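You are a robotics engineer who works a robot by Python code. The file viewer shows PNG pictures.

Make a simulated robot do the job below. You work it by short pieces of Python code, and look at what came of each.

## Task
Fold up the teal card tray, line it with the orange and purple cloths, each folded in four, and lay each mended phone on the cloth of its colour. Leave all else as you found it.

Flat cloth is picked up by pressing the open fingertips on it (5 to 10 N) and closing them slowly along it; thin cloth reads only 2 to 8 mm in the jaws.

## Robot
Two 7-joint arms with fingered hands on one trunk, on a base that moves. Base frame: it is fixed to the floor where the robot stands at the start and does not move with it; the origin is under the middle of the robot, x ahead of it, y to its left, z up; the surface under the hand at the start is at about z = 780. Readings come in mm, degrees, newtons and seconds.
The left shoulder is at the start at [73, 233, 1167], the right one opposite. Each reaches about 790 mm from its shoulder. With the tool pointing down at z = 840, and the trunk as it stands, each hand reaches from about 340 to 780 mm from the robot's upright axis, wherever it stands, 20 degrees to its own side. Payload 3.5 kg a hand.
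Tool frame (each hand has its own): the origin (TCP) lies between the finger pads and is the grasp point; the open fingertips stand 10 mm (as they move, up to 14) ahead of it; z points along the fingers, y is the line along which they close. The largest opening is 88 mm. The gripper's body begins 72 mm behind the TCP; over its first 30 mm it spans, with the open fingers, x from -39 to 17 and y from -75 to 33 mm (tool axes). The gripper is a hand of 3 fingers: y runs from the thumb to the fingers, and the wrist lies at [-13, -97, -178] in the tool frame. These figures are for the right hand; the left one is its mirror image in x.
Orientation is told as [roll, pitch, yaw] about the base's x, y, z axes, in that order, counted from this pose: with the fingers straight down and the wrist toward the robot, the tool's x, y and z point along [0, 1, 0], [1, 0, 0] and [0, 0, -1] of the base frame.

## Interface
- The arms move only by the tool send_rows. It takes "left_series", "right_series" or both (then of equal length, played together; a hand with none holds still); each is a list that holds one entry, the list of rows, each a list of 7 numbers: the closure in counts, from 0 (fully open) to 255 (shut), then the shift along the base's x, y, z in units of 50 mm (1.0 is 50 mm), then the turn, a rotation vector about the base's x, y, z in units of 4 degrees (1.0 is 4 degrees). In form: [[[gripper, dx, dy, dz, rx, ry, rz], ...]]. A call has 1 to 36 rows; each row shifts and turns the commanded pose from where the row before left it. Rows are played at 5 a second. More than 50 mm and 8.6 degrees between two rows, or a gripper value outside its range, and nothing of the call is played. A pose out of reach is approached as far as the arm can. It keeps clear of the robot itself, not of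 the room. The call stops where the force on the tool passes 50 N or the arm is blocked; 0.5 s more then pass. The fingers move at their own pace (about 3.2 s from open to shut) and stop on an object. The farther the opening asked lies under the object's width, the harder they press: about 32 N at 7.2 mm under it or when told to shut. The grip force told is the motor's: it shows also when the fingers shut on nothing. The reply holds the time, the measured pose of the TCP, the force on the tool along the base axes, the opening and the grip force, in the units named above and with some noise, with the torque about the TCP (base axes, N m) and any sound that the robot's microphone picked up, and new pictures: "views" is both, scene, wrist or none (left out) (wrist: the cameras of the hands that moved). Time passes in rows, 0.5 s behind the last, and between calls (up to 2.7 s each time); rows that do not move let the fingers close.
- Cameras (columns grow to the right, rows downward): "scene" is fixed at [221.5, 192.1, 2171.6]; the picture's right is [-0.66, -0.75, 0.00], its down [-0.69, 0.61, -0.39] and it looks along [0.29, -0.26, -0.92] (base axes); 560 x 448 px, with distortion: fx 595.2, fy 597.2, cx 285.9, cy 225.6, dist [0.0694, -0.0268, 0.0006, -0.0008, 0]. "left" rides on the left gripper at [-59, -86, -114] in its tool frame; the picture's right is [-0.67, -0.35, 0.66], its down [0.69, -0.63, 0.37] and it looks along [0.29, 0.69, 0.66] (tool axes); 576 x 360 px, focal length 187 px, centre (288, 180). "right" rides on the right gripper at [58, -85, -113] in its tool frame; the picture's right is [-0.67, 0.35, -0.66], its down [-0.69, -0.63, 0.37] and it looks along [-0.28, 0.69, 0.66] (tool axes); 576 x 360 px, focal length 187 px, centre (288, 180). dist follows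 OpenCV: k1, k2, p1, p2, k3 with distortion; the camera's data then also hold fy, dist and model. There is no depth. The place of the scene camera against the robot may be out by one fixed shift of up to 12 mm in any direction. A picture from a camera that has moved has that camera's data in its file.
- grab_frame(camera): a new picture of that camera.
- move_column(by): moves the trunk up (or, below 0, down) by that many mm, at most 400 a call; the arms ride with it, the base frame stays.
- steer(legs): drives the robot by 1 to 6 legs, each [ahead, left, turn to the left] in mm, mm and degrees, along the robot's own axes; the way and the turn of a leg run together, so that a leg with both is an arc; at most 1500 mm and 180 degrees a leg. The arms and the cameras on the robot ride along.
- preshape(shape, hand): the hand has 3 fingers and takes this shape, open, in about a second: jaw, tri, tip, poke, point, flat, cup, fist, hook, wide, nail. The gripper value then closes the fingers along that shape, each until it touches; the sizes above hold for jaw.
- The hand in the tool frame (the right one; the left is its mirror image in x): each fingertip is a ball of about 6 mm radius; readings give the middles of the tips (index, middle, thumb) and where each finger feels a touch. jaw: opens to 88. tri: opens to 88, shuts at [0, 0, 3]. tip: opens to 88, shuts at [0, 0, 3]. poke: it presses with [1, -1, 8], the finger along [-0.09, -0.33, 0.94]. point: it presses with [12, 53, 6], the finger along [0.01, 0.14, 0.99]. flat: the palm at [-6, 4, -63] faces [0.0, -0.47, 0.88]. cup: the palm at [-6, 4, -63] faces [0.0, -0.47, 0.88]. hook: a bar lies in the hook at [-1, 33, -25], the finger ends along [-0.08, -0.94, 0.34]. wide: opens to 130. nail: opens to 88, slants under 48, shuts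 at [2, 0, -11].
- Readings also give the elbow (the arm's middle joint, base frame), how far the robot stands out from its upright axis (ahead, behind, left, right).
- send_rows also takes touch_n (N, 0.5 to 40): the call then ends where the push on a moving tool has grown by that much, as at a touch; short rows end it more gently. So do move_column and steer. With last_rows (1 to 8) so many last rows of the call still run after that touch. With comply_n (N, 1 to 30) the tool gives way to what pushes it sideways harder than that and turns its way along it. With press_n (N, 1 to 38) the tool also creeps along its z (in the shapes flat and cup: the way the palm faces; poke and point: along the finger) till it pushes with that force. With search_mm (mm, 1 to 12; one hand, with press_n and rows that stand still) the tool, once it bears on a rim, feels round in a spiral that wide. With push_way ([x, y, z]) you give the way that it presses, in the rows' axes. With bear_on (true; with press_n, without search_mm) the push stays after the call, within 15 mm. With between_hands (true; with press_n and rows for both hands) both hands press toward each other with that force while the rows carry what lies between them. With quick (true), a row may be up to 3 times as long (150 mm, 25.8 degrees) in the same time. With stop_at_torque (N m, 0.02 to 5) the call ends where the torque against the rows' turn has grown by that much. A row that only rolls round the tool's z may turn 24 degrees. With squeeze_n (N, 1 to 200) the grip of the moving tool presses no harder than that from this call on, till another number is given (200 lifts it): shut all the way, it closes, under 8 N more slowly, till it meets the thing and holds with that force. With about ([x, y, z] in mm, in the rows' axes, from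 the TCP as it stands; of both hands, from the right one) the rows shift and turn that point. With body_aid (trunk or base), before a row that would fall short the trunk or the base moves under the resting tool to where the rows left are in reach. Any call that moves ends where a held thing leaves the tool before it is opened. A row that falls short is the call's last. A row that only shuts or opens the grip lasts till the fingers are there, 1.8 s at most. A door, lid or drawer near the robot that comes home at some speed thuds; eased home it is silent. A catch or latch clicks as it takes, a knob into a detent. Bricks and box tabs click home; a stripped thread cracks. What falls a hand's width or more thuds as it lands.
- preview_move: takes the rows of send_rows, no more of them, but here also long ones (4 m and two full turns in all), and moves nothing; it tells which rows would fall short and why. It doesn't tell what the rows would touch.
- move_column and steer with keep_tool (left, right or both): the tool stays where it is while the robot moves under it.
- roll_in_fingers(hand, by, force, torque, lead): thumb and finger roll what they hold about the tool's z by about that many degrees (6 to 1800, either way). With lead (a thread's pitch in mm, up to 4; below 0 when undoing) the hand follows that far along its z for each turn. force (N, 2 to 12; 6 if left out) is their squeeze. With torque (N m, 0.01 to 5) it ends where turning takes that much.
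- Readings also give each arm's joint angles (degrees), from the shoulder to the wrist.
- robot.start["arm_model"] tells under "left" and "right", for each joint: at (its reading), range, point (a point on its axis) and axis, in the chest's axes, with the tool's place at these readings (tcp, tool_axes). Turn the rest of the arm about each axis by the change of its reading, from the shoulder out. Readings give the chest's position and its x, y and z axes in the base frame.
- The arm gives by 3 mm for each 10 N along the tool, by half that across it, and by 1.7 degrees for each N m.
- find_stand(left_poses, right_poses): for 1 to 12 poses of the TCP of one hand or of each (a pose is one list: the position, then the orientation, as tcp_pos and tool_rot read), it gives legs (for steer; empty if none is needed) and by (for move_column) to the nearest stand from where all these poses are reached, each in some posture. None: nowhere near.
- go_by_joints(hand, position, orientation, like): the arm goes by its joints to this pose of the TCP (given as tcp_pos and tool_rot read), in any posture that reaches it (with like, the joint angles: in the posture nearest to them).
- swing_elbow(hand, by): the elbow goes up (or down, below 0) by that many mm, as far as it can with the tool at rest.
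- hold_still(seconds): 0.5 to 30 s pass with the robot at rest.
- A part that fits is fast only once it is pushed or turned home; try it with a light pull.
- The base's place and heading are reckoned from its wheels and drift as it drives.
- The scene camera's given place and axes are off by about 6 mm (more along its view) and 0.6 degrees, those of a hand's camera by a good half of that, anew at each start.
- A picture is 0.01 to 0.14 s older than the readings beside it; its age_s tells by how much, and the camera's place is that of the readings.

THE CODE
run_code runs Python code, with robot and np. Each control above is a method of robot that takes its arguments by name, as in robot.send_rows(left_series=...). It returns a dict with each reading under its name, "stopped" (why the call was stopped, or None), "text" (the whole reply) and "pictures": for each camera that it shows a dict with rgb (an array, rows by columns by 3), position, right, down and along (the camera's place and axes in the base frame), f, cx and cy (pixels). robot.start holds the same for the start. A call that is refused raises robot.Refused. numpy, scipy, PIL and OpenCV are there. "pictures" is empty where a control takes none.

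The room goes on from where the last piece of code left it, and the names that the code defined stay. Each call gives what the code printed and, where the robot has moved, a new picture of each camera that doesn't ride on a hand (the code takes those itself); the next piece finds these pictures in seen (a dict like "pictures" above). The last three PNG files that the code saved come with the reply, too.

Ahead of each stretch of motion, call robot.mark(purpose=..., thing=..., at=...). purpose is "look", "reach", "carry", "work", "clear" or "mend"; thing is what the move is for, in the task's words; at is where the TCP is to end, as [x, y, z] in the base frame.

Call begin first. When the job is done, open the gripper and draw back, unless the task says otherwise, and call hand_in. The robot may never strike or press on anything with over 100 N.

Request:
begin()

```text
The code runs in /workdir/runs/start0.
t: 0.0
left_tcp_pos: [469.6, 30.1, 1083.7]
left_tool_rot: [0.0, 0.1, -0.1]
left_force: [0.0, 0.0, 0.0]
left_wrist_torque: [0.0, 0.0, 0.0]
left_finger_gap: 87.8
left_grasp_force: 0.1
left_shape: jaw
left_fingertips: [[-4.8, 48.8, 2.5], [9.4, 49.4, 2.6], [-0.7, -50.3, 0.9]]
left_joint angles: [105.8, 47.4, -69.9, 115.1, 106.6, -112.0, 126.6]
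left_elbow: [348.0, 330.0, 1248.0]
right_tcp_pos: [444.5, -358.4, 1001.1]
right_tool_rot: [0.0, 0.1, 0.0]
right_force: [0.0, 0.0, 0.0]
right_wrist_torque: [0.0, 0.0, 0.0]
right_finger_gap: 87.6
right_grasp_force: 0.2
right_shape: jaw
right_fingertips: [[4.6, 48.5, 1.5], [-9.0, 50.0, 3.1], [0.0, -49.8, 1.2]]
right_joint angles: [43.1, 106.3, -36.7, 127.8, 89.2, -60.8, 68.4]
right_elbow: [109.0, -526.0, 1233.0]
trunk travel left (down, up): [-227.0, 227.0]
robot x, y, heading: [2.0, -0.1, 0.1]
stands out: [530.0, 230.0, 380.0, 600.0]
chest position: [14.7, -1.4, 1150.1]
chest axes: [[0.9901, 0.0002, -0.1401], [0.0, 1.0, 0.0012], [0.1401, -0.0012, 0.9901]]
at 0 s; pictures: scene
```

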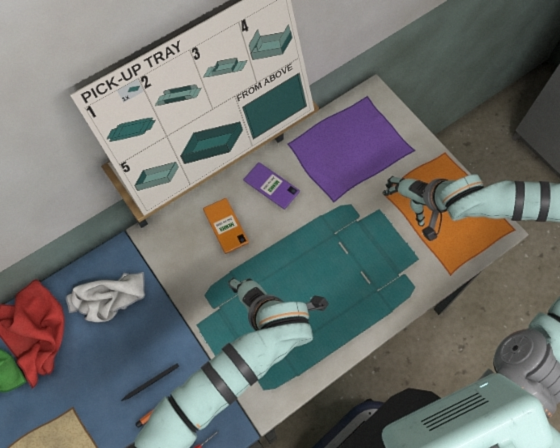

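```python
from PIL import Image
import cv2, json
print(robot.start.keys())
print(robot.start['text'] if 'text' in robot.start else '')
print(json.dumps(robot.start['arm_model'],default=lambda o:np.array(o).tolist()))
def up(rgb,name,box=None,s=3):
    im=Image.fromarray(np.asarray(rgb).astype(np.uint8))
    if box: im=im.crop(box)
    im=im.resize((int(im.width*s),int(im.height*s)),Image.LANCZOS)
    im.save(name)
P={}
for c in ['scene','left','right']:
    r=robot.grab_frame(camera=c)
    p=r['pictures'][c]; P[c]=p
    print(c,{k:v for k,v in p.items() if k!='rgb'})
up(P['scene']['rgb'],'s.png',s=2.5)
up(P['left']['rgb'],'l.png',s=2.5)
up(P['right']['rgb'],'r.png',s=2.5)
```

```text
dict_keys(['stopped', 'text', 't', 'left_tcp_pos', 'left_tool_rot', 'left_force', 'left_wrist_torque', 'left_finger_gap', 'left_grasp_force', 'left_shape', 'left_fingertips', 'left_joint angles', 'left_elbow', 'right_tcp_pos', 'right_tool_rot', 'right_force', 'right_wrist_torque', 'right_finger_gap', 'right_grasp_force', 'right_shape', 'right_fingertips', 'right_joint angles', 'right_elbow', 'trunk travel left (down, up)', 'robot x, y, heading', 'stands out', 'chest position', 'chest axes', 'pictures', 'arm_model'])
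t: 0.0
left_tcp_pos: [469.6, 30.1, 1083.7]
left_tool_rot: [0.0, 0.1, -0.1]
left_force: [0.0, 0.0, 0.0]
left_wrist_torque: [0.0, 0.0, 0.0]
left_finger_gap: 87.8
left_grasp_force: 0.1
left_shape: jaw
left_fingertips: [[-4.8, 48.8, 2.5], [9.4, 49.4, 2.6], [-0.7, -50.3, 0.9]]
left_joint angles: [105.8, 47.4, -69.9, 115.1, 106.6, -112.0, 126.6]
left_elbow: [348.0, 330.0, 1248.0]
right_tcp_pos: [444.5, -358.4, 1001.1]
right_tool_rot: [0.0, 0.1, 0.0]
right_force: [0.0, 0.0, 0.0]
right_wrist_torque: [0.0, 0.0, 0.0]
right_finger_gap: 87.6
right_grasp_force: 0.2
right_shape: jaw
right_fingertips: [[4.6, 48.5, 1.5], [-9.0, 50.0, 3.1], [0.0, -49.8, 1.2]]
right_joint angles: [43.1, 106.3, -36.7, 127.8, 89.2, -60.8, 68.4]
right_elbow: [109.0, -526.0, 1233.0]
trunk travel left (down, up): [-227.0, 227.0]
robot x, y, heading: [2.0, -0.1, 0.1]
stands out: [530.0, 230.0, 380.0, 600.0]
chest position: [14.7, -1.4, 1150.1]
chest axes: [[0.9901, 0.0002, -0.1401], [0.0, 1.0, 0.0012], [0.1401, -0.0012, 0.9901]]
{"left": {"at": [105.79, 47.41, -69.95, 115.05, 106.56, -111.97, 126.61], "range": [[-66.0, 170.0], [-23.0, 147.0], [-147.0, 147.0], [2.0, 144.0], [-164.0, 164.0], [-164.0, 164.0], [-172.0, 172.0]], "point": [[36.7, 174.4, 0.7], [55.8, 234.3, 24.8], [130.8, 271.5, 58.7], [316.3, 332.0, 143.6], [340.2, 240.2, 157.9], [335.4, 45.9, 162.3], [374.4, 45.7, 123.5]], "axis": [[0.0007, -0.9557, -0.2944], [-0.2747, -0.2833, 0.9189], [-0.8305, -0.4117, -0.3752], [0.4242, -0.0309, -0.905], [0.0246, 0.9994, -0.0226], [-0.8437, 0.5181, -0.1405], [-0.7085, 0.003, 0.7057]], "slides": [false, false, false, false, false, false, false], "tcp": [456.4, 32.6, 0.0], "tool_axes": [[0.0023, 1.0, -0.0019], [0.99, -0.002, 0.1411], [0.1411, -0.0022, -0.99]]}, "right": {"at": [43.12, 106.32, -36.72, 127.84, 89.19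, -60.83, 68.37], "range": [[-66.0, 170.0], [-23.0, 147.0], [-147.0, 147.0], [2.0, 144.0], [-164.0, 164.0], [-164.0, 164.0], [-172.0, 172.0]], "point": [[36.6, -171.7, 1.1], [50.2, -237.5, 6.3], [51.0, -324.0, 32.2], [81.7, -524.8, 95.5], [170.8, -489.1, 95.6], [322.2, -368.5, 77.8], [361.1, -368.6, 39.0]], "axis": [[-0.001, -0.955, 0.2966], [-0.7281, -0.2027, -0.6548], [0.0094, -0.9582, 0.2861], [-0.114, 0.2832, 0.9523], [0.7788, 0.6206, -0.0914], [0.9222, -0.3192, 0.2182], [0.7088, -0.0013, -0.7054]], "slides": [false, false, false, false, false, false, false], "tcp": [443.2, -356.1, -84.5], "tool_axes": [[0.0003, 1.0, -0.0015], [0.9899, -0.0001, 0.1415], [0.1415, -0.0015, -0.9899]]}}
scene {'position': array([ 221.5,  192.1, 2171.6]), 'right': array([-0.6632, -0.7484,  0.    ]), 'down': array([-0.6904,  0.6117, -0.3862]), 'along': array([ 0.2891, -0.2561, -0.9224]), 'f': 595.2, 'cx': 285.9, 'cy': 225.6, 'fy': 597.2, 'dist': array([ 0.0694, -0.0268,  0.0006, -0.0008,  0.    ]), 'model': 'radial', 'age_s': 0.015}
left {'position': array([ 384. ,  -28.5, 1197. ]), 'right': array([-0.3517, -0.6681, -0.6557]), 'down': array([-0.6287,  0.6876, -0.3633]), 'along': array([ 0.6936,  0.2844, -0.6618]), 'f': 187.2, 'cx': 288.0, 'cy': 180.0, 'age_s': 0.042}
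right {'position': array([ 359.7, -299.8, 1113.7]), 'right': array([ 0.3494, -0.6716,  0.6534]), 'down': array([-0.6305, -0.6844, -0.3662]), 'along': array([ 0.6931, -0.284 , -0.6625]), 'f': 187.2, 'cx': 288.0, 'cy': 180.0, 'age_s': 0.032}
at 0 s; pictures: s.png, l.png, r.png
```

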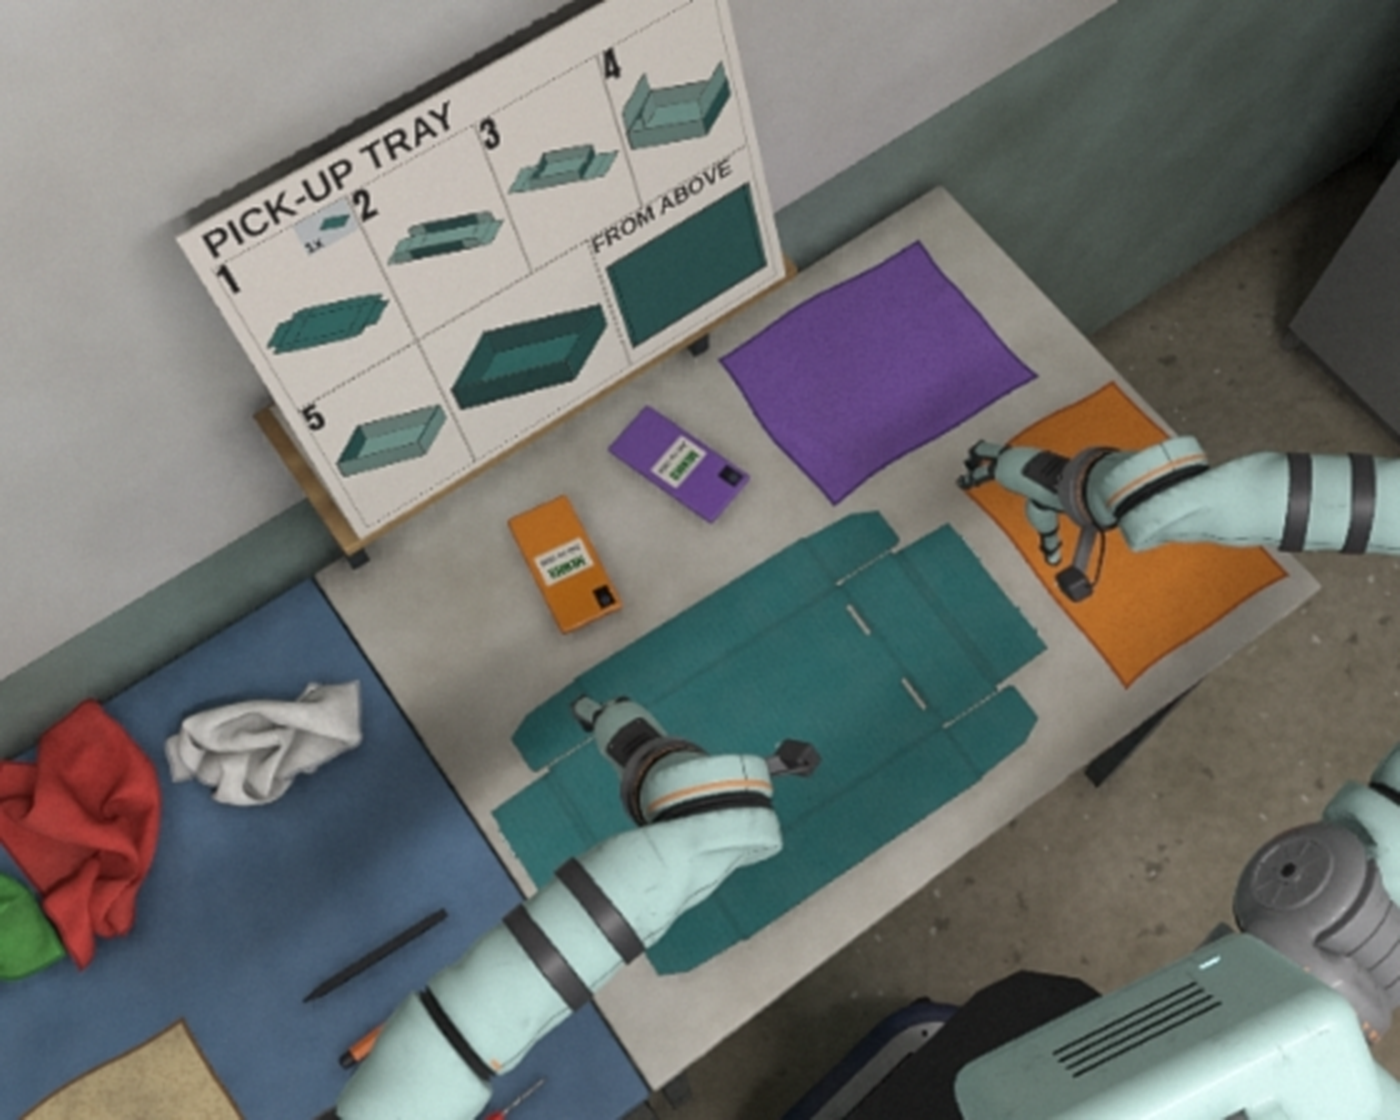

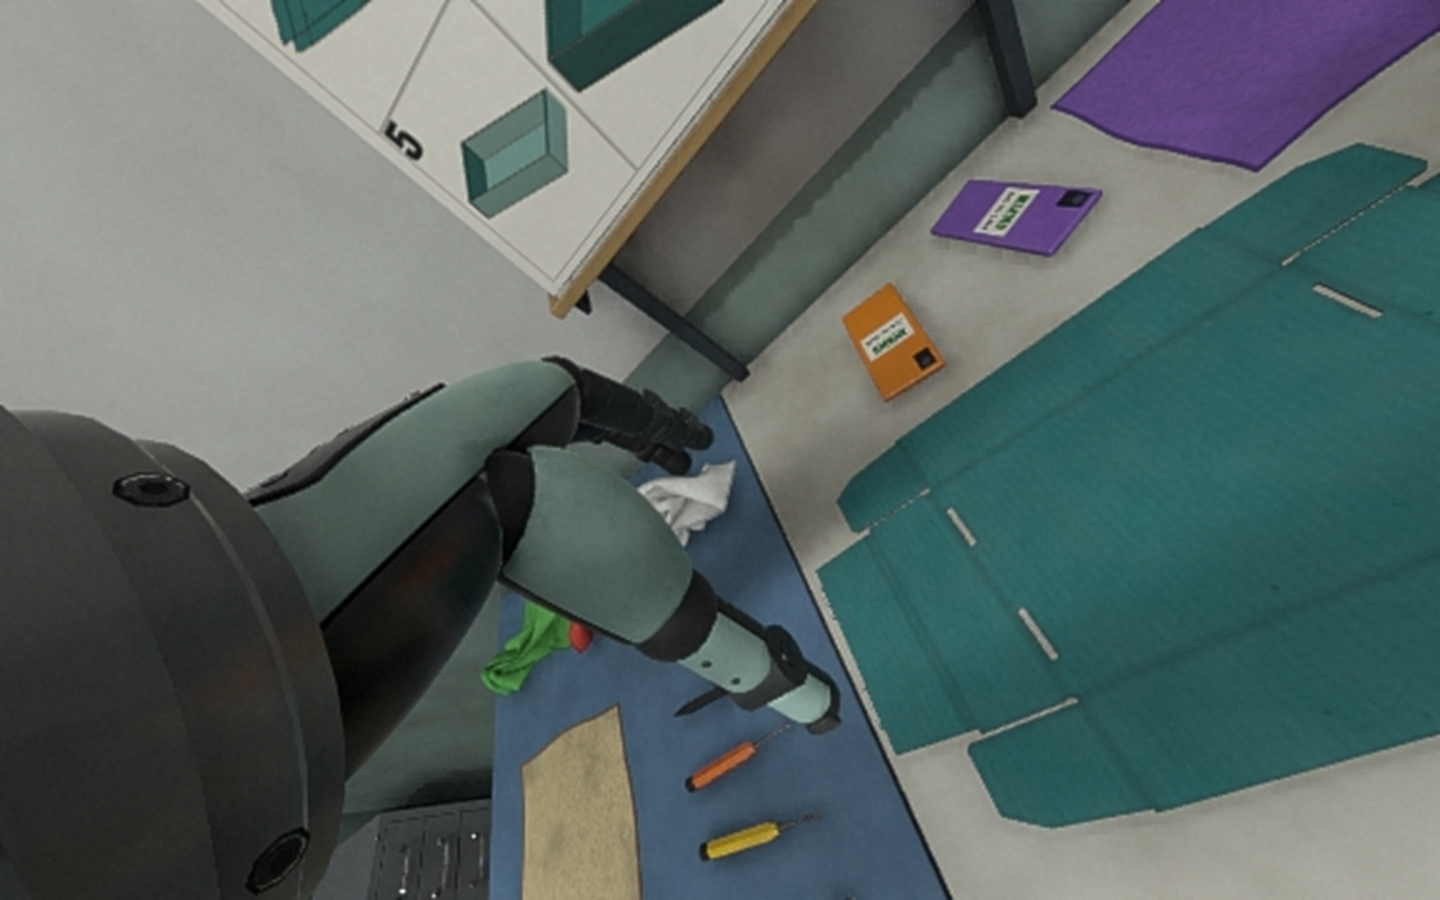

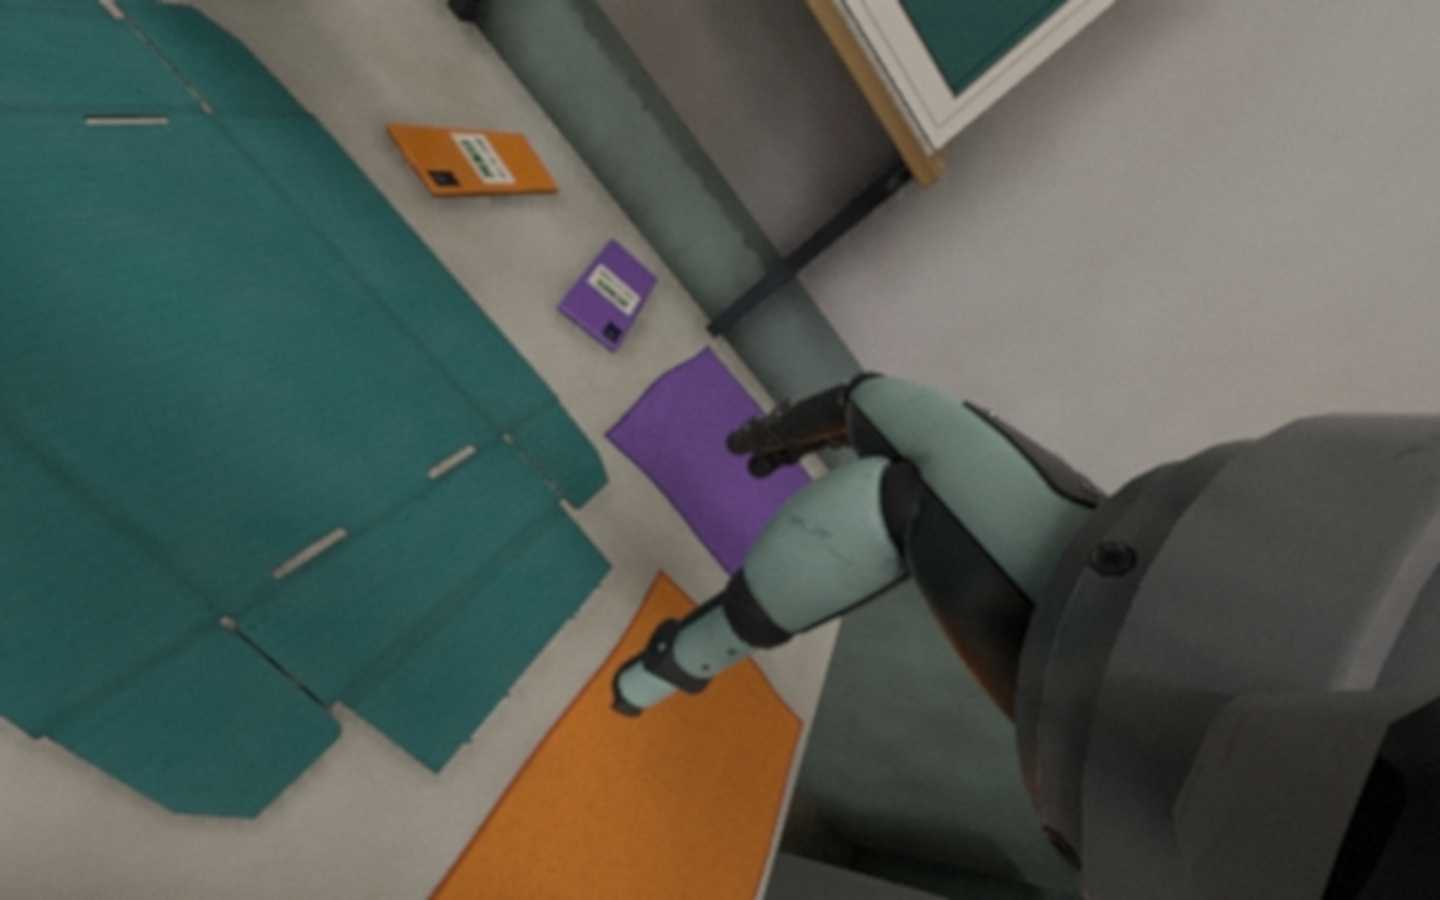

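```python
def grab(c,n=6):
    ps=[robot.grab_frame(camera=c)['pictures'][c] for _ in range(n)]
    p=dict(ps[-1]); p['rgb']=np.mean([np.asarray(q['rgb'],float) for q in ps],0)
    return p
def proj(p,X):
    X=np.asarray(X,float); d=X-np.asarray(p['position'],float)
    x=d@np.asarray(p['right']); y=d@np.asarray(p['down']); z=d@np.asarray(p['along'])
    z=np.where(z<1,np.nan,z)
    x=x/z;y=y/z
    if 'dist' in p and p['dist'] is not None:
        k1,k2,p1,p2,k3=p['dist']; r2=x*x+y*y; k=1+k1*r2+k2*r2**2+k3*r2**3
        x,y=x*k+2*p1*x*y+p2*(r2+2*x*x), y*k+p1*(r2+2*y*y)+2*p2*x*y
    return np.stack([p['f']*x+p['cx'],p.get('fy',p['f'])*y+p['cy']],-1)
def ray(p,u,v):
    x=(u-p['cx'])/p['f']; y=(v-p['cy'])/p.get('fy',p['f'])
    if 'dist' in p and p['dist'] is not None:
        k1,k2,p1,p2,k3=p['dist']; x0,y0=x,y
        for _ in range(20):
            r2=x*x+y*y; k=1+k1*r2+k2*r2**2+k3*r2**3
            x,y=(x0-2*p1*x*y-p2*(r2+2*x*x))/k,(y0-p1*(r2+2*y*y)-2*p2*x*y)/k
    d=x*np.asarray(p['right'])+y*np.asarray(p['down'])+np.asarray(p['along'])
    return d/np.linalg.norm(d)
def hit(p,u,v,z=780):
    d=ray(p,u,v); o=np.asarray(p['position'],float); return o+d*(z-o[2])/d[2]
from PIL import ImageDraw
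def ortho(p,name,xr=(200,900),yr=(-650,450),z=780,s=1.4,grid=50,gain=1.0,pts=None):
    W=int((yr[1]-yr[0])*s);H=int((xr[1]-xr[0])*s)
    Y=yr[1]-(np.arange(W)+.5)/s; X=xr[1]-(np.arange(H)+.5)/s
    YY,XX=np.meshgrid(Y,X)
    uv=proj(p,np.stack([XX,YY,np.full_like(XX,z)],-1)).astype(np.float32)
    uv=np.nan_to_num(uv,nan=-100)
    im=cv2.remap(np.asarray(p['rgb'],np.float32),uv[...,0]-.5,uv[...,1]-.5,cv2.INTER_CUBIC)
    raw=im.copy()
    im=Image.fromarray(np.clip(im*gain,0,255).astype(np.uint8)); d=ImageDraw.Draw(im,'RGBA')
    if grid:
        for x in np.arange(np.ceil(xr[0]/grid)*grid,xr[1],grid):
            r=(xr[1]-x)*s; d.line([(0,r),(W,r)],fill=(255,255,255,50)); d.text((2,r),str(int(x)),fill=(255,255,0))
        for y in np.arange(np.ceil(yr[0]/grid)*grid,yr[1],grid):
            c=(yr[1]-y)*s; d.line([(c,0),(c,H)],fill=(255,255,255,50)); d.text((c+2,2),str(int(y)),fill=(255,255,0))
    if pts is not None:
        for q in pts:
            c=(yr[1]-q[1])*s; r=(xr[1]-q[0])*s; d.ellipse([c-2,r-2,c+2,r+2],fill=(255,0,0,255))
    if name: im.save(name)
    return raw
P={c:grab(c) for c in ['scene','left','right']}
P0=dict(P)
ortho(P['scene'],'s.png',gain=1.3);ortho(P['left'],'l.png',gain=1.4);ortho(P['right'],'r.png',gain=1.4)
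```

```text
at 0 s; pictures: s.png, l.png, r.png
```

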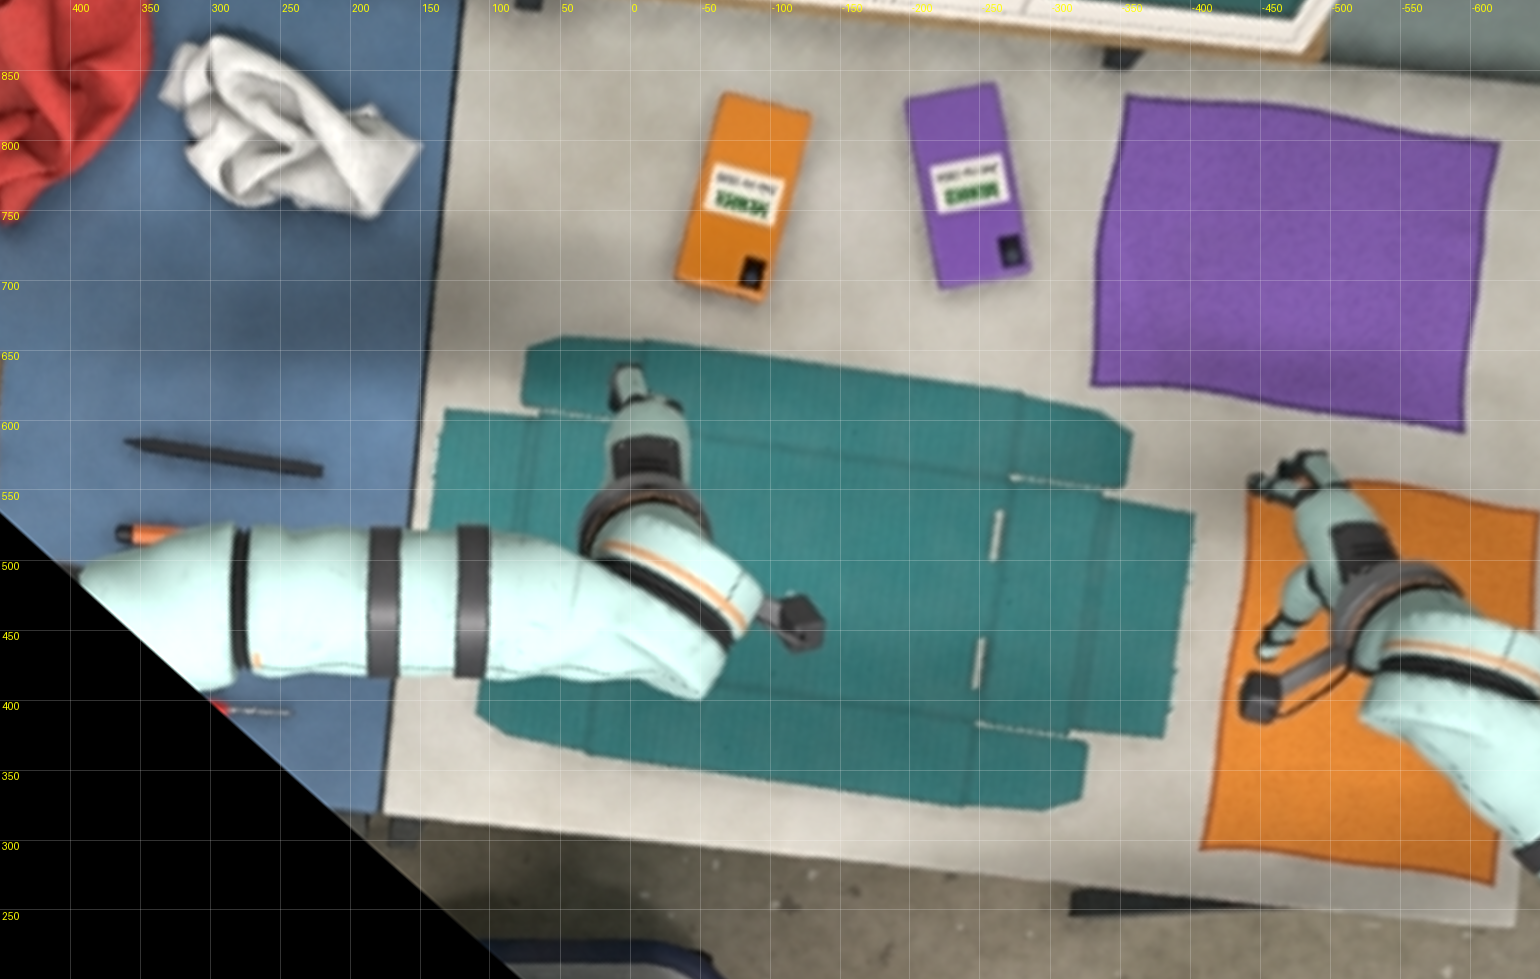

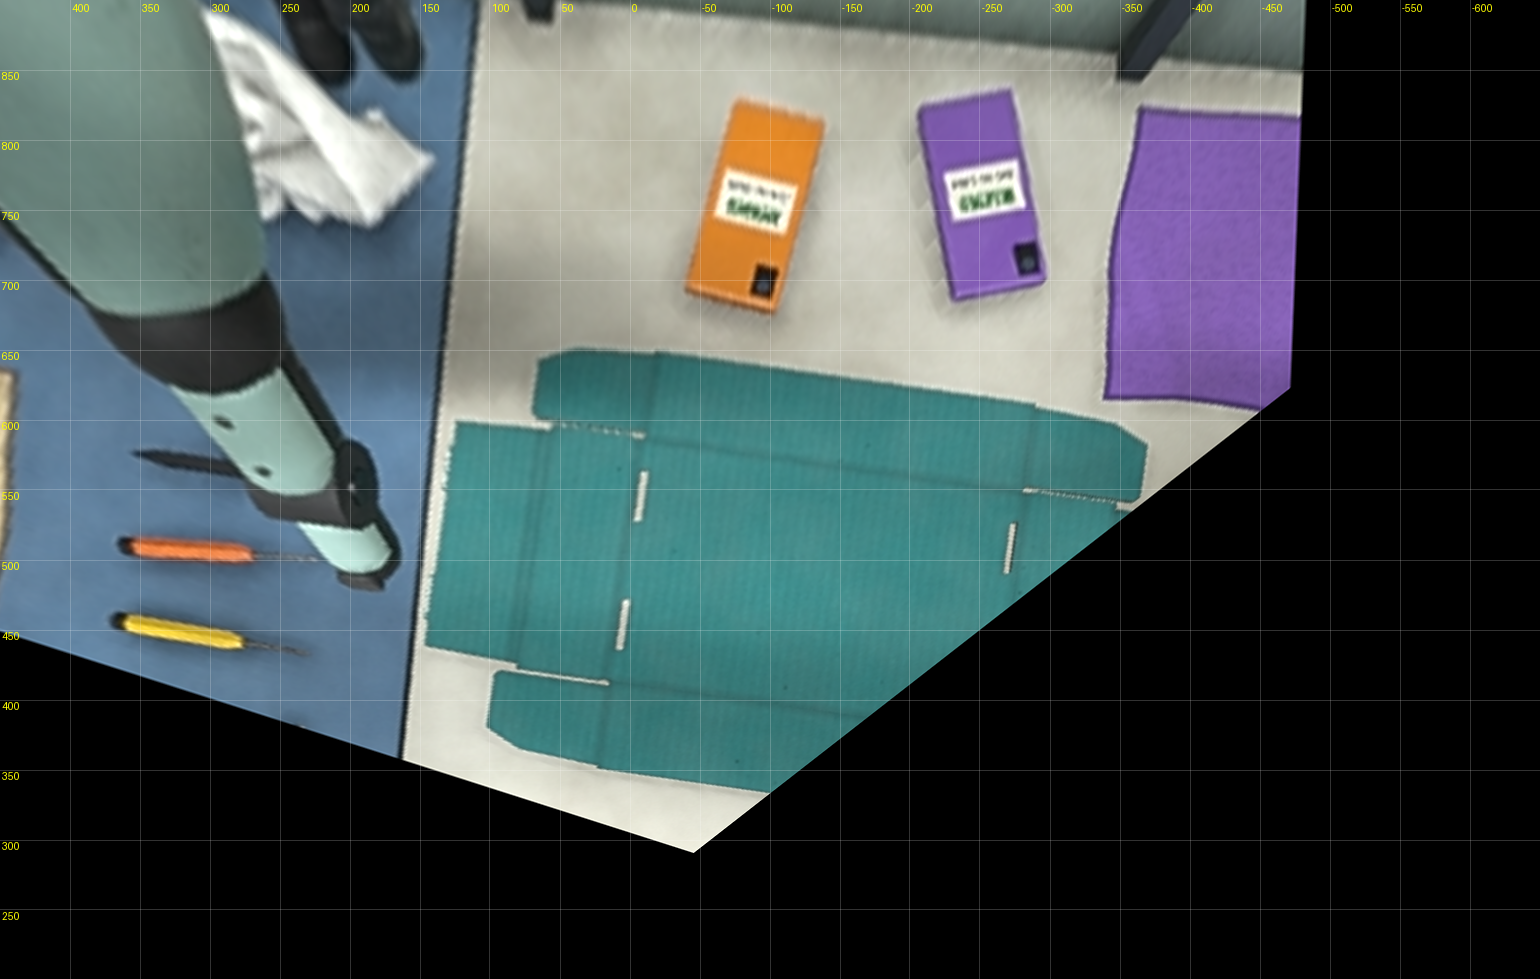

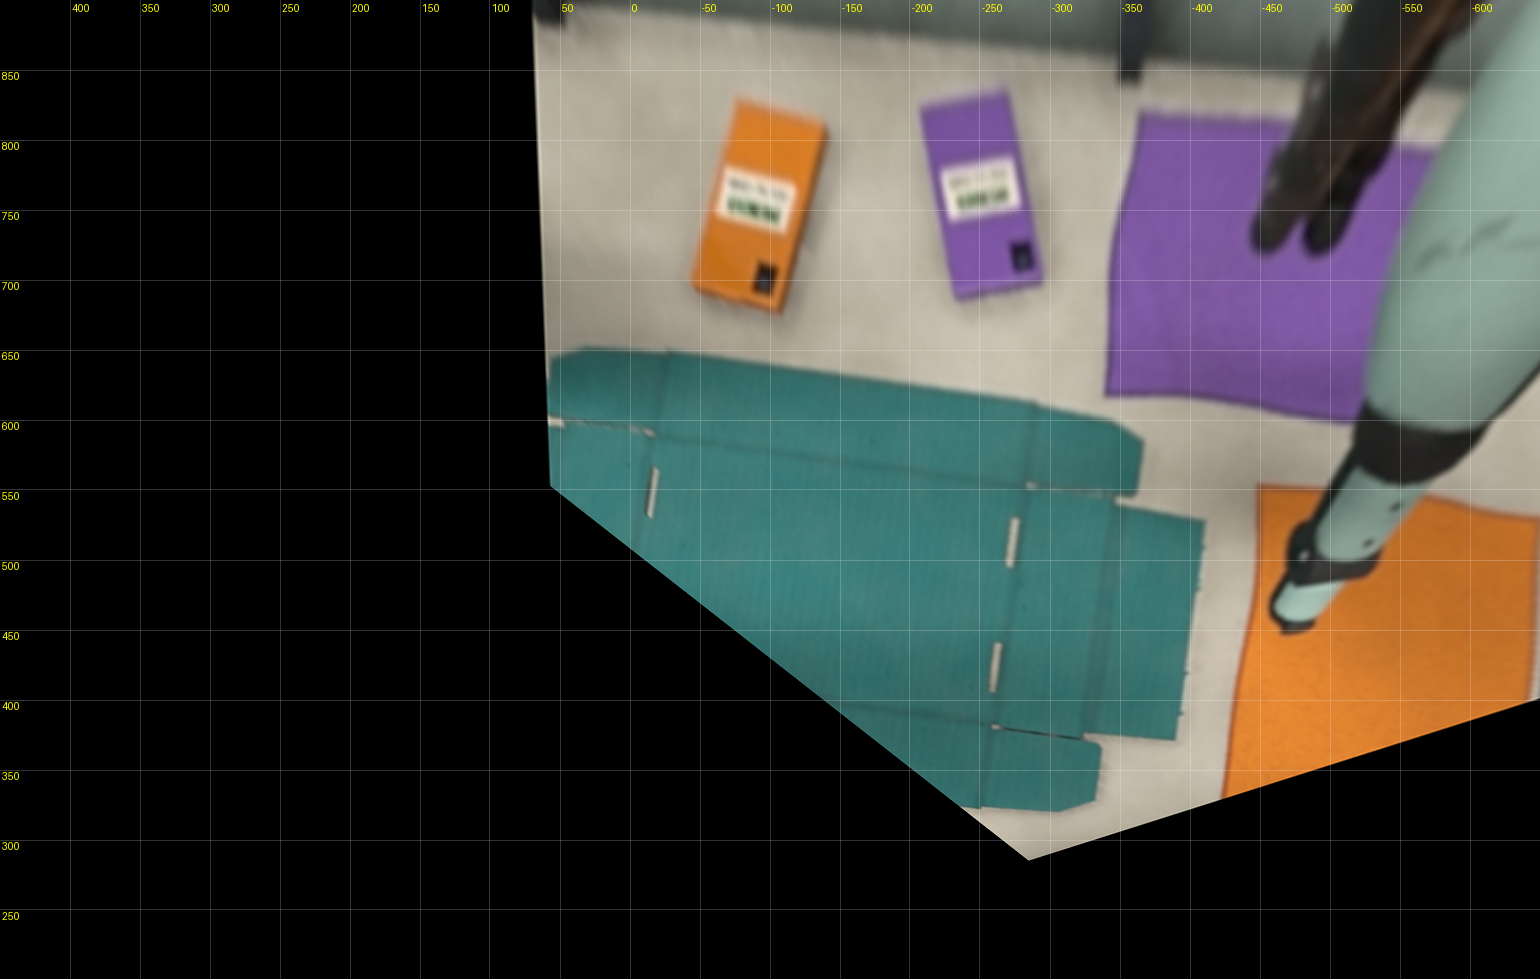

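```python
src=np.float32([[178,238],[700,-55],[785,278],[360,540]])/2.5
dst=np.float32([[0,0],[1500,0],[1500,1000],[0,1000]])
M=cv2.getPerspectiveTransform(src,dst)
im=cv2.warpPerspective(P['scene']['rgb'].astype(np.float32),M,(1500,1000),flags=cv2.INTER_LANCZOS4)
Image.fromarray(np.clip(im*1.2,0,255).astype(np.uint8)).save('b.png')
```

```text
at 0 s; pictures: b.png
```

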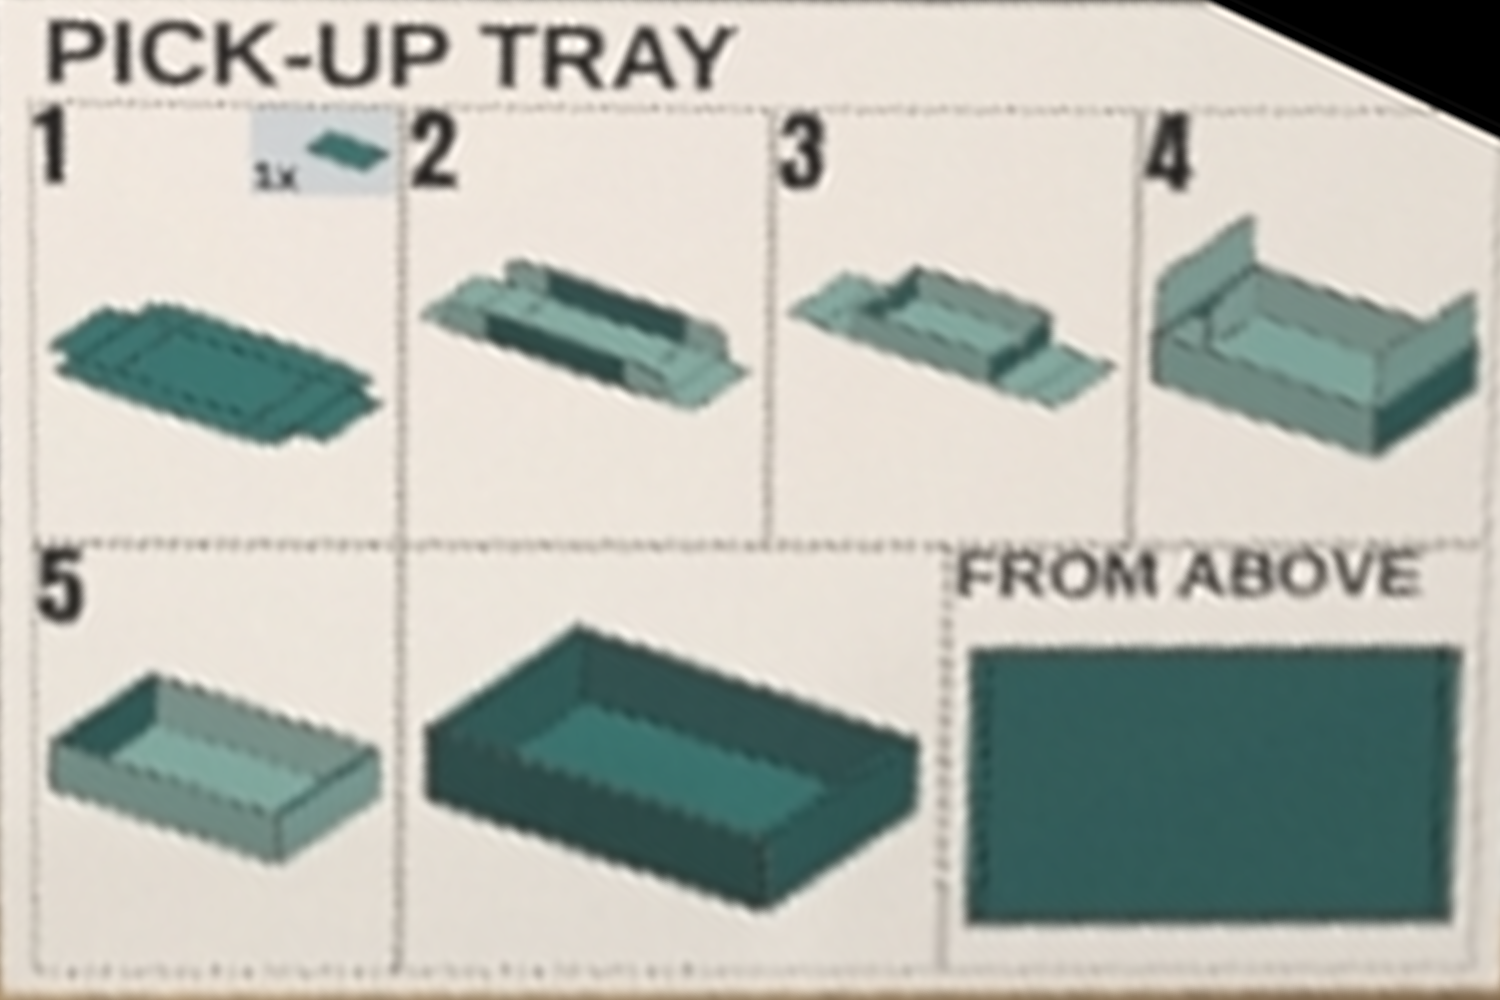

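```python
ortho(P['left'],'l.png',xr=(320,680),yr=(-330,170),s=3,gain=1.6,grid=20)
ortho(P['right'],'r.png',xr=(300,660),yr=(-440,60),s=3,gain=1.6,grid=20)
ortho(P['scene'],'s.png',xr=(300,680),yr=(-440,170),s=2.5,gain=1.6,grid=20)
```

```text
at 0 s; pictures: l.png, r.png, s.png
```

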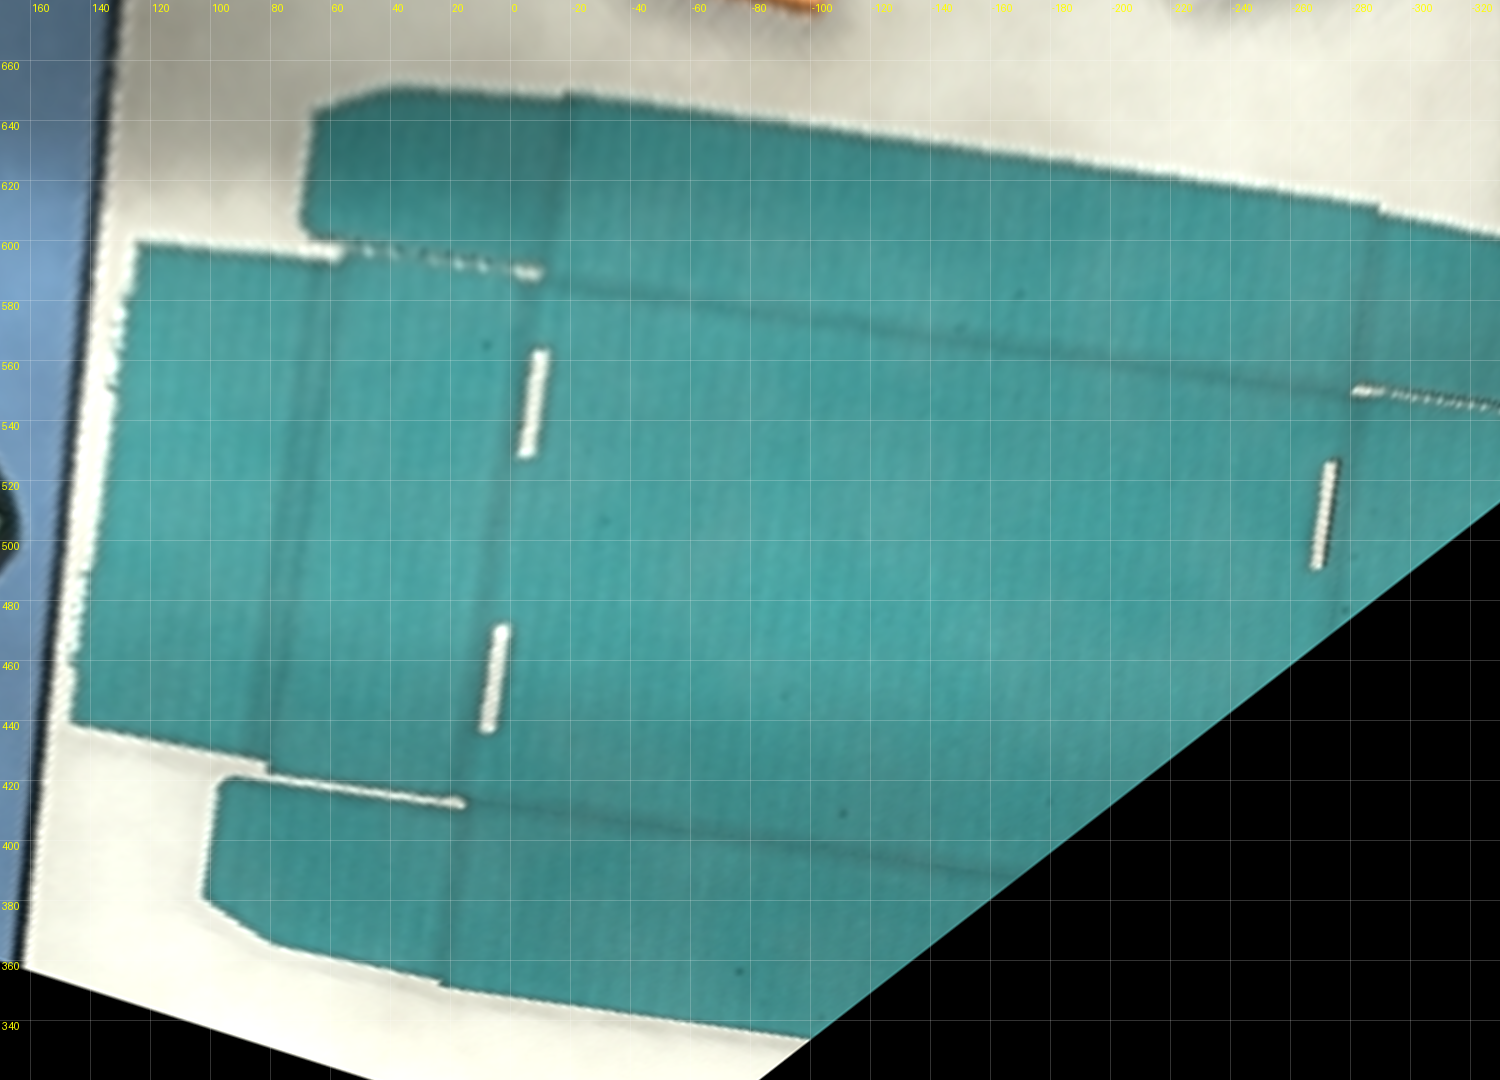

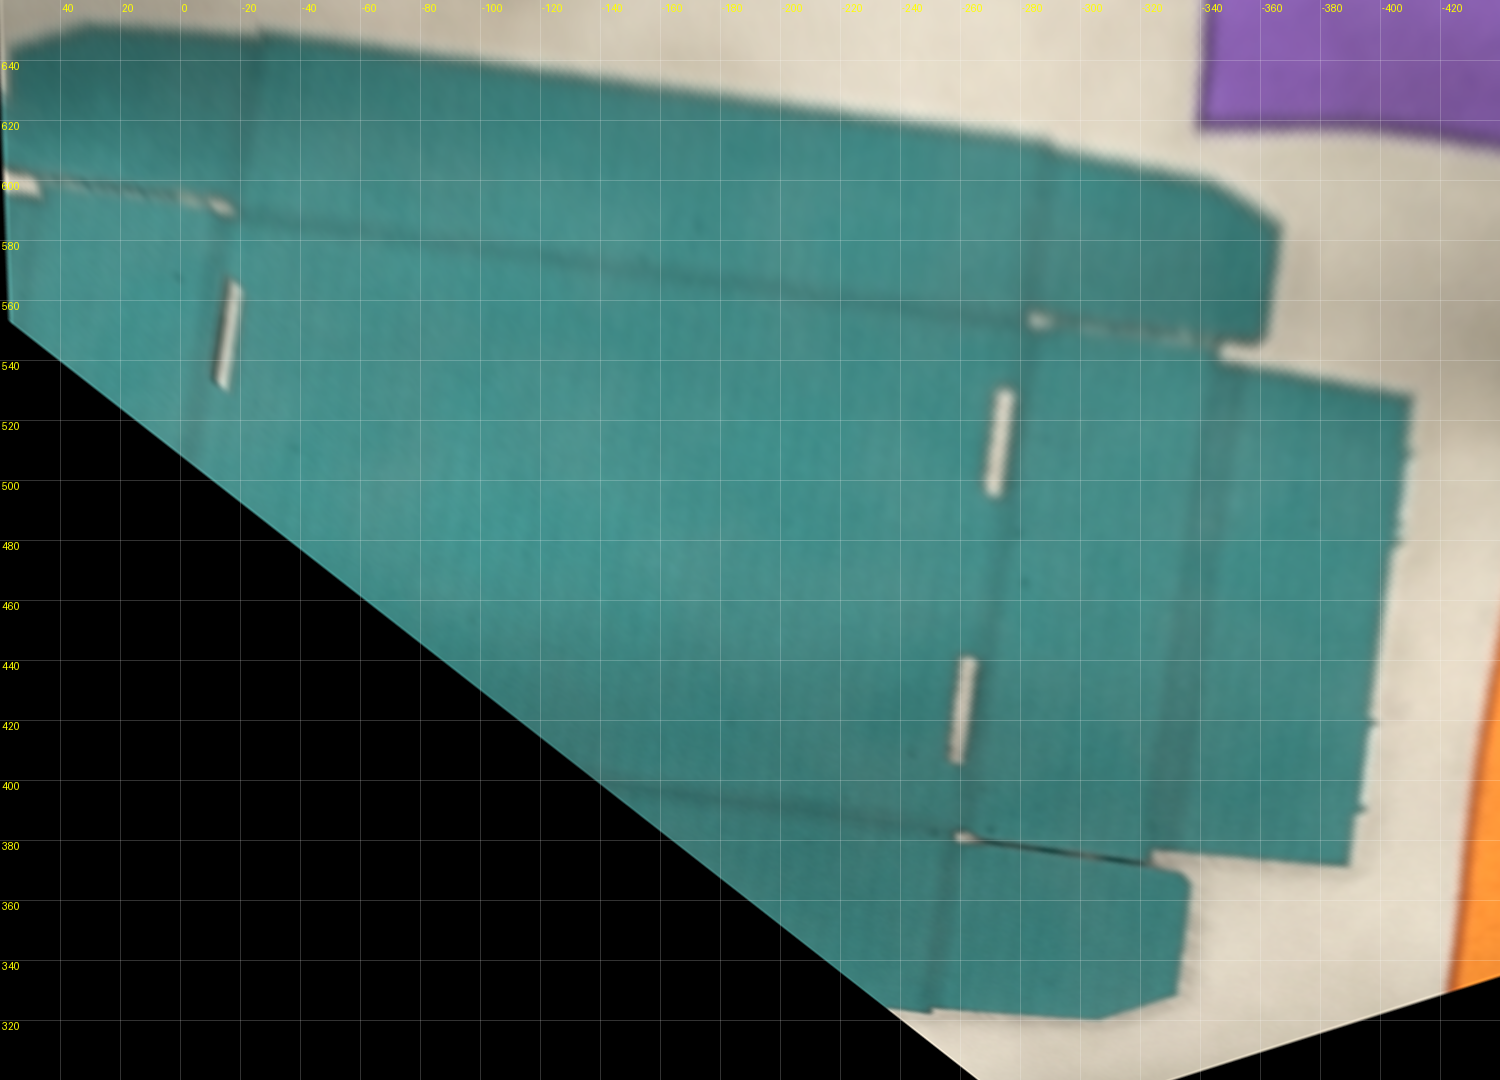

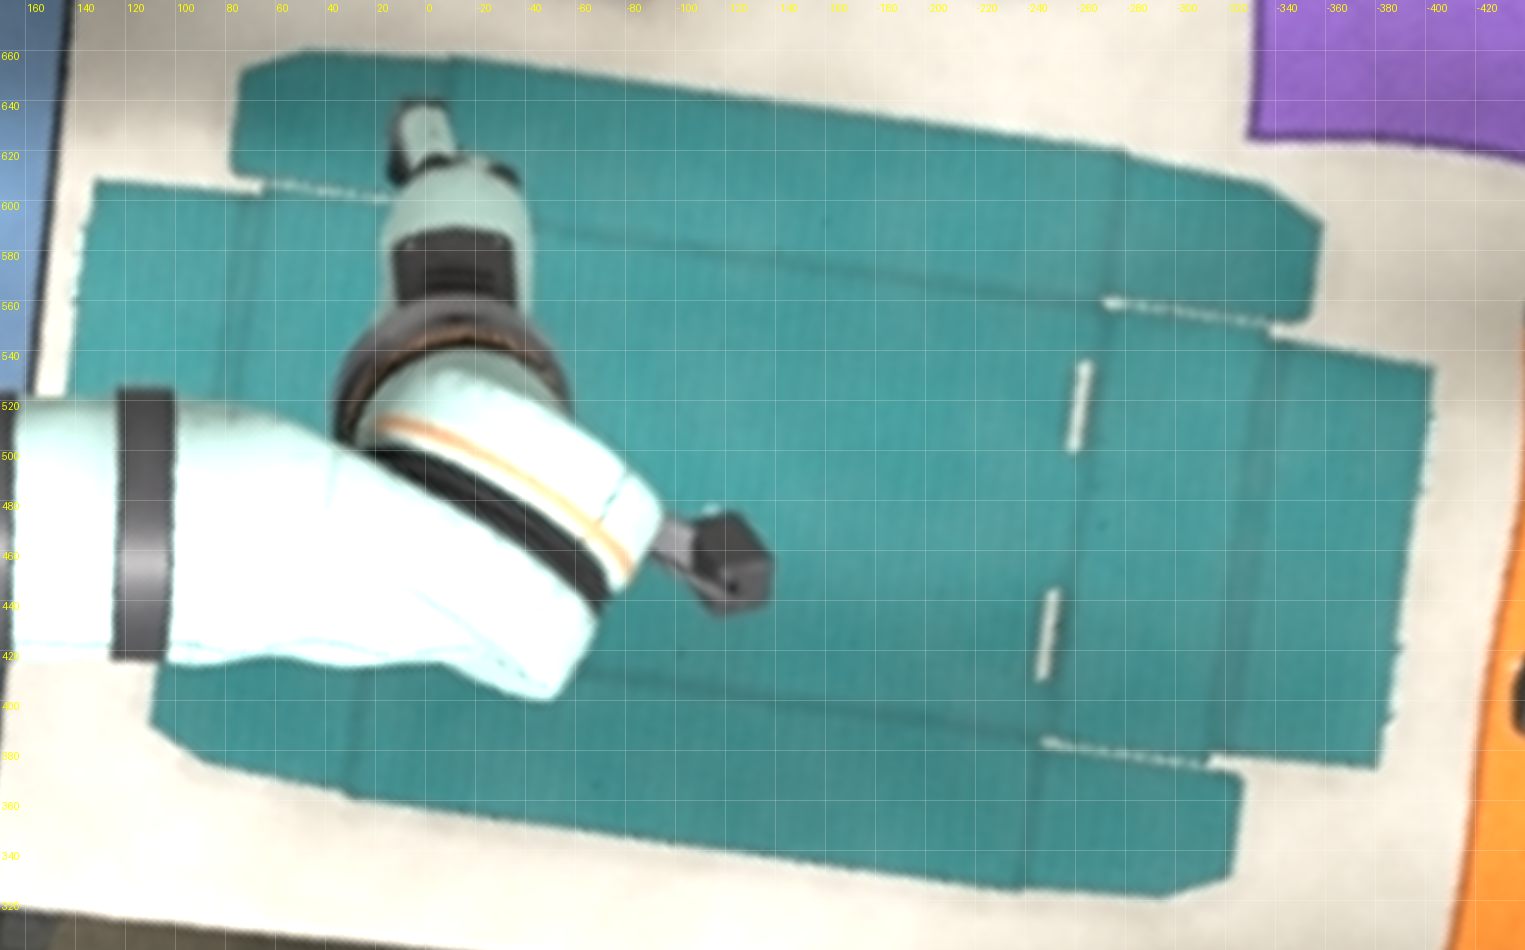

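```python
from scipy.spatial.transform import Rotation as Rot, Slerp
from scipy.interpolate import PchipInterpolator
np.set_printoptions(precision=1,suppress=True,linewidth=160)
R0=np.array([[0,1,0],[1,0,0],[0,0,-1]],float).T
def RM(rpy): return Rot.from_euler('xyz',rpy,degrees=True).as_matrix()@R0
def RPY(R): return Rot.from_matrix(R@R0.T).as_euler('xyz',degrees=True)
def rv(axis,deg): 
    a=np.asarray(axis,float); return Rot.from_rotvec(a/np.linalg.norm(a)*np.radians(deg)).as_matrix()
S={'r':robot.start}; G={'left':0,'right':0}; LOG=[]
def cur(h): r=S['r']; return np.array(r[h+'_tcp_pos'],float),RM(r[h+'_tool_rot'])
def tips(h,r=None):
    r=r or S['r']; p=np.array(r[h+'_tcp_pos']);R=RM(r[h+'_tool_rot']); return p+np.array(r[h+'_fingertips'])@R.T
def show(r,full=False):
    S['r']=r; LOG.append({k:v for k,v in r.items() if k!='pictures'})
    if full: print(r['text']); return
    skip=('chest','trunk travel','stands out','robot x','left_wrist_t','right_wrist_t','left_shape','right_shape')
    print(' | '.join(l for l in r['text'].split('\n') if not l.startswith(skip)))
def dense(h,wps,start=None):
    # wps: list of (pos,R,grip); returns fine samples of a smooth path through them
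    p0,Rs=start[:2] if start else cur(h)
    g0=start[2] if start and len(start)>2 else G[h]
    Ps=[np.array(p0,float)];Rl=[Rs];Gs=[g0]
    for w in wps:
        Ps.append(np.array(w[0],float) if w[0] is not None else Ps[-1]); Rl.append(w[1] if len(w)>1 and w[1] is not None else Rl[-1]); Gs.append(w[2] if len(w)>2 and w[2] is not None else Gs[-1])
    return np.array(Ps),Rl,np.array(Gs,float)
def plan(h,wps,v=35,w=7,n=None,start=None,ease=True,gv=16):
    Ps,Rl,Gs=dense(h,wps,start)
    d=[max(np.linalg.norm(Ps[i+1]-Ps[i])/v,np.degrees(Rot.from_matrix(Rl[i+1]@Rl[i].T).magnitude())/w,abs(Gs[i+1]-Gs[i])/gv,1e-3) for i in range(len(Ps)-1)]
    T=np.r_[0,np.cumsum(d)]
    f=PchipInterpolator(T,Ps); sl=Slerp(T,Rot.from_matrix(np.array(Rl)))
    N=n or int(np.ceil(T[-1]+(2 if ease else 0)-1e-6)); N=max(N,1)
    while True:
        wt=np.ones(N)
        if ease and N>=4: wt[0]=wt[-1]=0.35; wt[1]=wt[-2]=0.75
        t=np.clip(np.r_[0,np.cumsum(wt)]/wt.sum()*T[-1],0,T[-1])
        pp=f(t); rr=sl(t); gg=np.interp(t,T,Gs)
        dp=np.diff(pp,axis=0); dr=np.degrees((rr[1:]*rr[:-1].inv()).as_rotvec())
        if np.linalg.norm(dp,axis=1).max()<49 and np.linalg.norm(dr,axis=1).max()<8.5: break
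        N+=1
    return [[float(np.clip(round(gg[i+1]),0,255))]+list(map(float,dp[i]/50))+list(map(float,dr[i]/4)) for i in range(N)]
def still(h,n,g=None): return [[float(G[h] if g is None else g),0,0,0,0,0,0] for _ in range(n)]
def send(left=None,right=None,quiet=False,**kw):
    a={}
    if left and right:
        n=max(len(left),len(right)); left=left+still('left',n-len(left),left[-1][0]); right=right+still('right',n-len(right),right[-1][0])
    if left: a['left_series']=[left]
    if right: a['right_series']=[right]
    r=robot.send_rows(**a,**kw)
    if left: G['left']=left[-1][0]
    if right: G['right']=right[-1][0]
    if quiet: S['r']=r; LOG.append({k:v for k,v in r.items() if k!='pictures'})
    else: show(r)
    return r
def prev(left=None,right=None):
    a={}
    if left and right:
        n=max(len(left),len(right)); left=left+still('left',n-len(left),left[-1][0]); right=right+still('right',n-len(right),right[-1][0])
    if left: a['left_series']=[left]
    if right: a['right_series']=[right]
    r=robot.preview_move(**a); print(r['text']); return r
TR={'C':np.array([483.,-135.,778.]),'a':-7.6}
def ax():
    a=np.radians(TR['a']); return np.array([-np.sin(a),np.cos(a),0]),np.array([np.cos(a),np.sin(a),0])
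def W(u,v,z=0):
    U,V=ax(); return TR['C']+u*U+v*V+np.array([0,0,z])
def Tc(X):
    U,V=ax(); d=np.asarray(X)-TR['C']; return np.stack([d@U,d@V,d[...,2]],-1)
def Y(yaw,tx=0,ty=0):
    # tool down, yaw relative to the tray; then tilt about the tool's own x and y
    return RM([0,0,TR['a']+yaw])@rv([1,0,0],tx)@rv([0,1,0],ty)
L=plan('left',[(W(90,0,60),Y(-75)),(W(90,0,10),)])
Rr=plan('right',[(W(-45,135,60),Y(0),139),(W(-45,135,8),)])
print(len(L),len(Rr))
prev(L,Rr)
Rr2=plan('right',[(W(-45,135,60),Y(0),139),(W(-45,135,8),),(W(-45,30,60),),(W(-45,-135,90),),(W(-45,-140,8),)],v=48)
prev(L,Rr2)
```

```text
16 13
every row is in reach
left fingertips at the last pose, as now bent (base frame): [[495.0, -94.0, 787.0], [509.0, -93.0, 786.0], [487.0, 5.0, 788.0]]
right fingertips at the last pose, as now bent (base frame): [[659.0, -198.0, 786.0], [658.0, -212.0, 785.0], [560.0, -190.0, 787.0]]
right hand would fall short: row 21, 22 (row 21: joint 4 at its end (1 is at the shoulder); short by 7.0 mm and 0.0 degrees; another posture of the arm reaches the last pose; with body_aid the robot looks for a place from which the rows are in reach)
left fingertips at the last pose, as now bent (base frame): [[495.0, -94.0, 787.0], [509.0, -93.0, 786.0], [487.0, 5.0, 788.0]]
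right fingertips at the last pose, as now bent (base frame): [[386.0, -162.0, 786.0], [385.0, -176.0, 785.0], [287.0, -154.0, 787.0]]
at 0 s; pictures: scene
```

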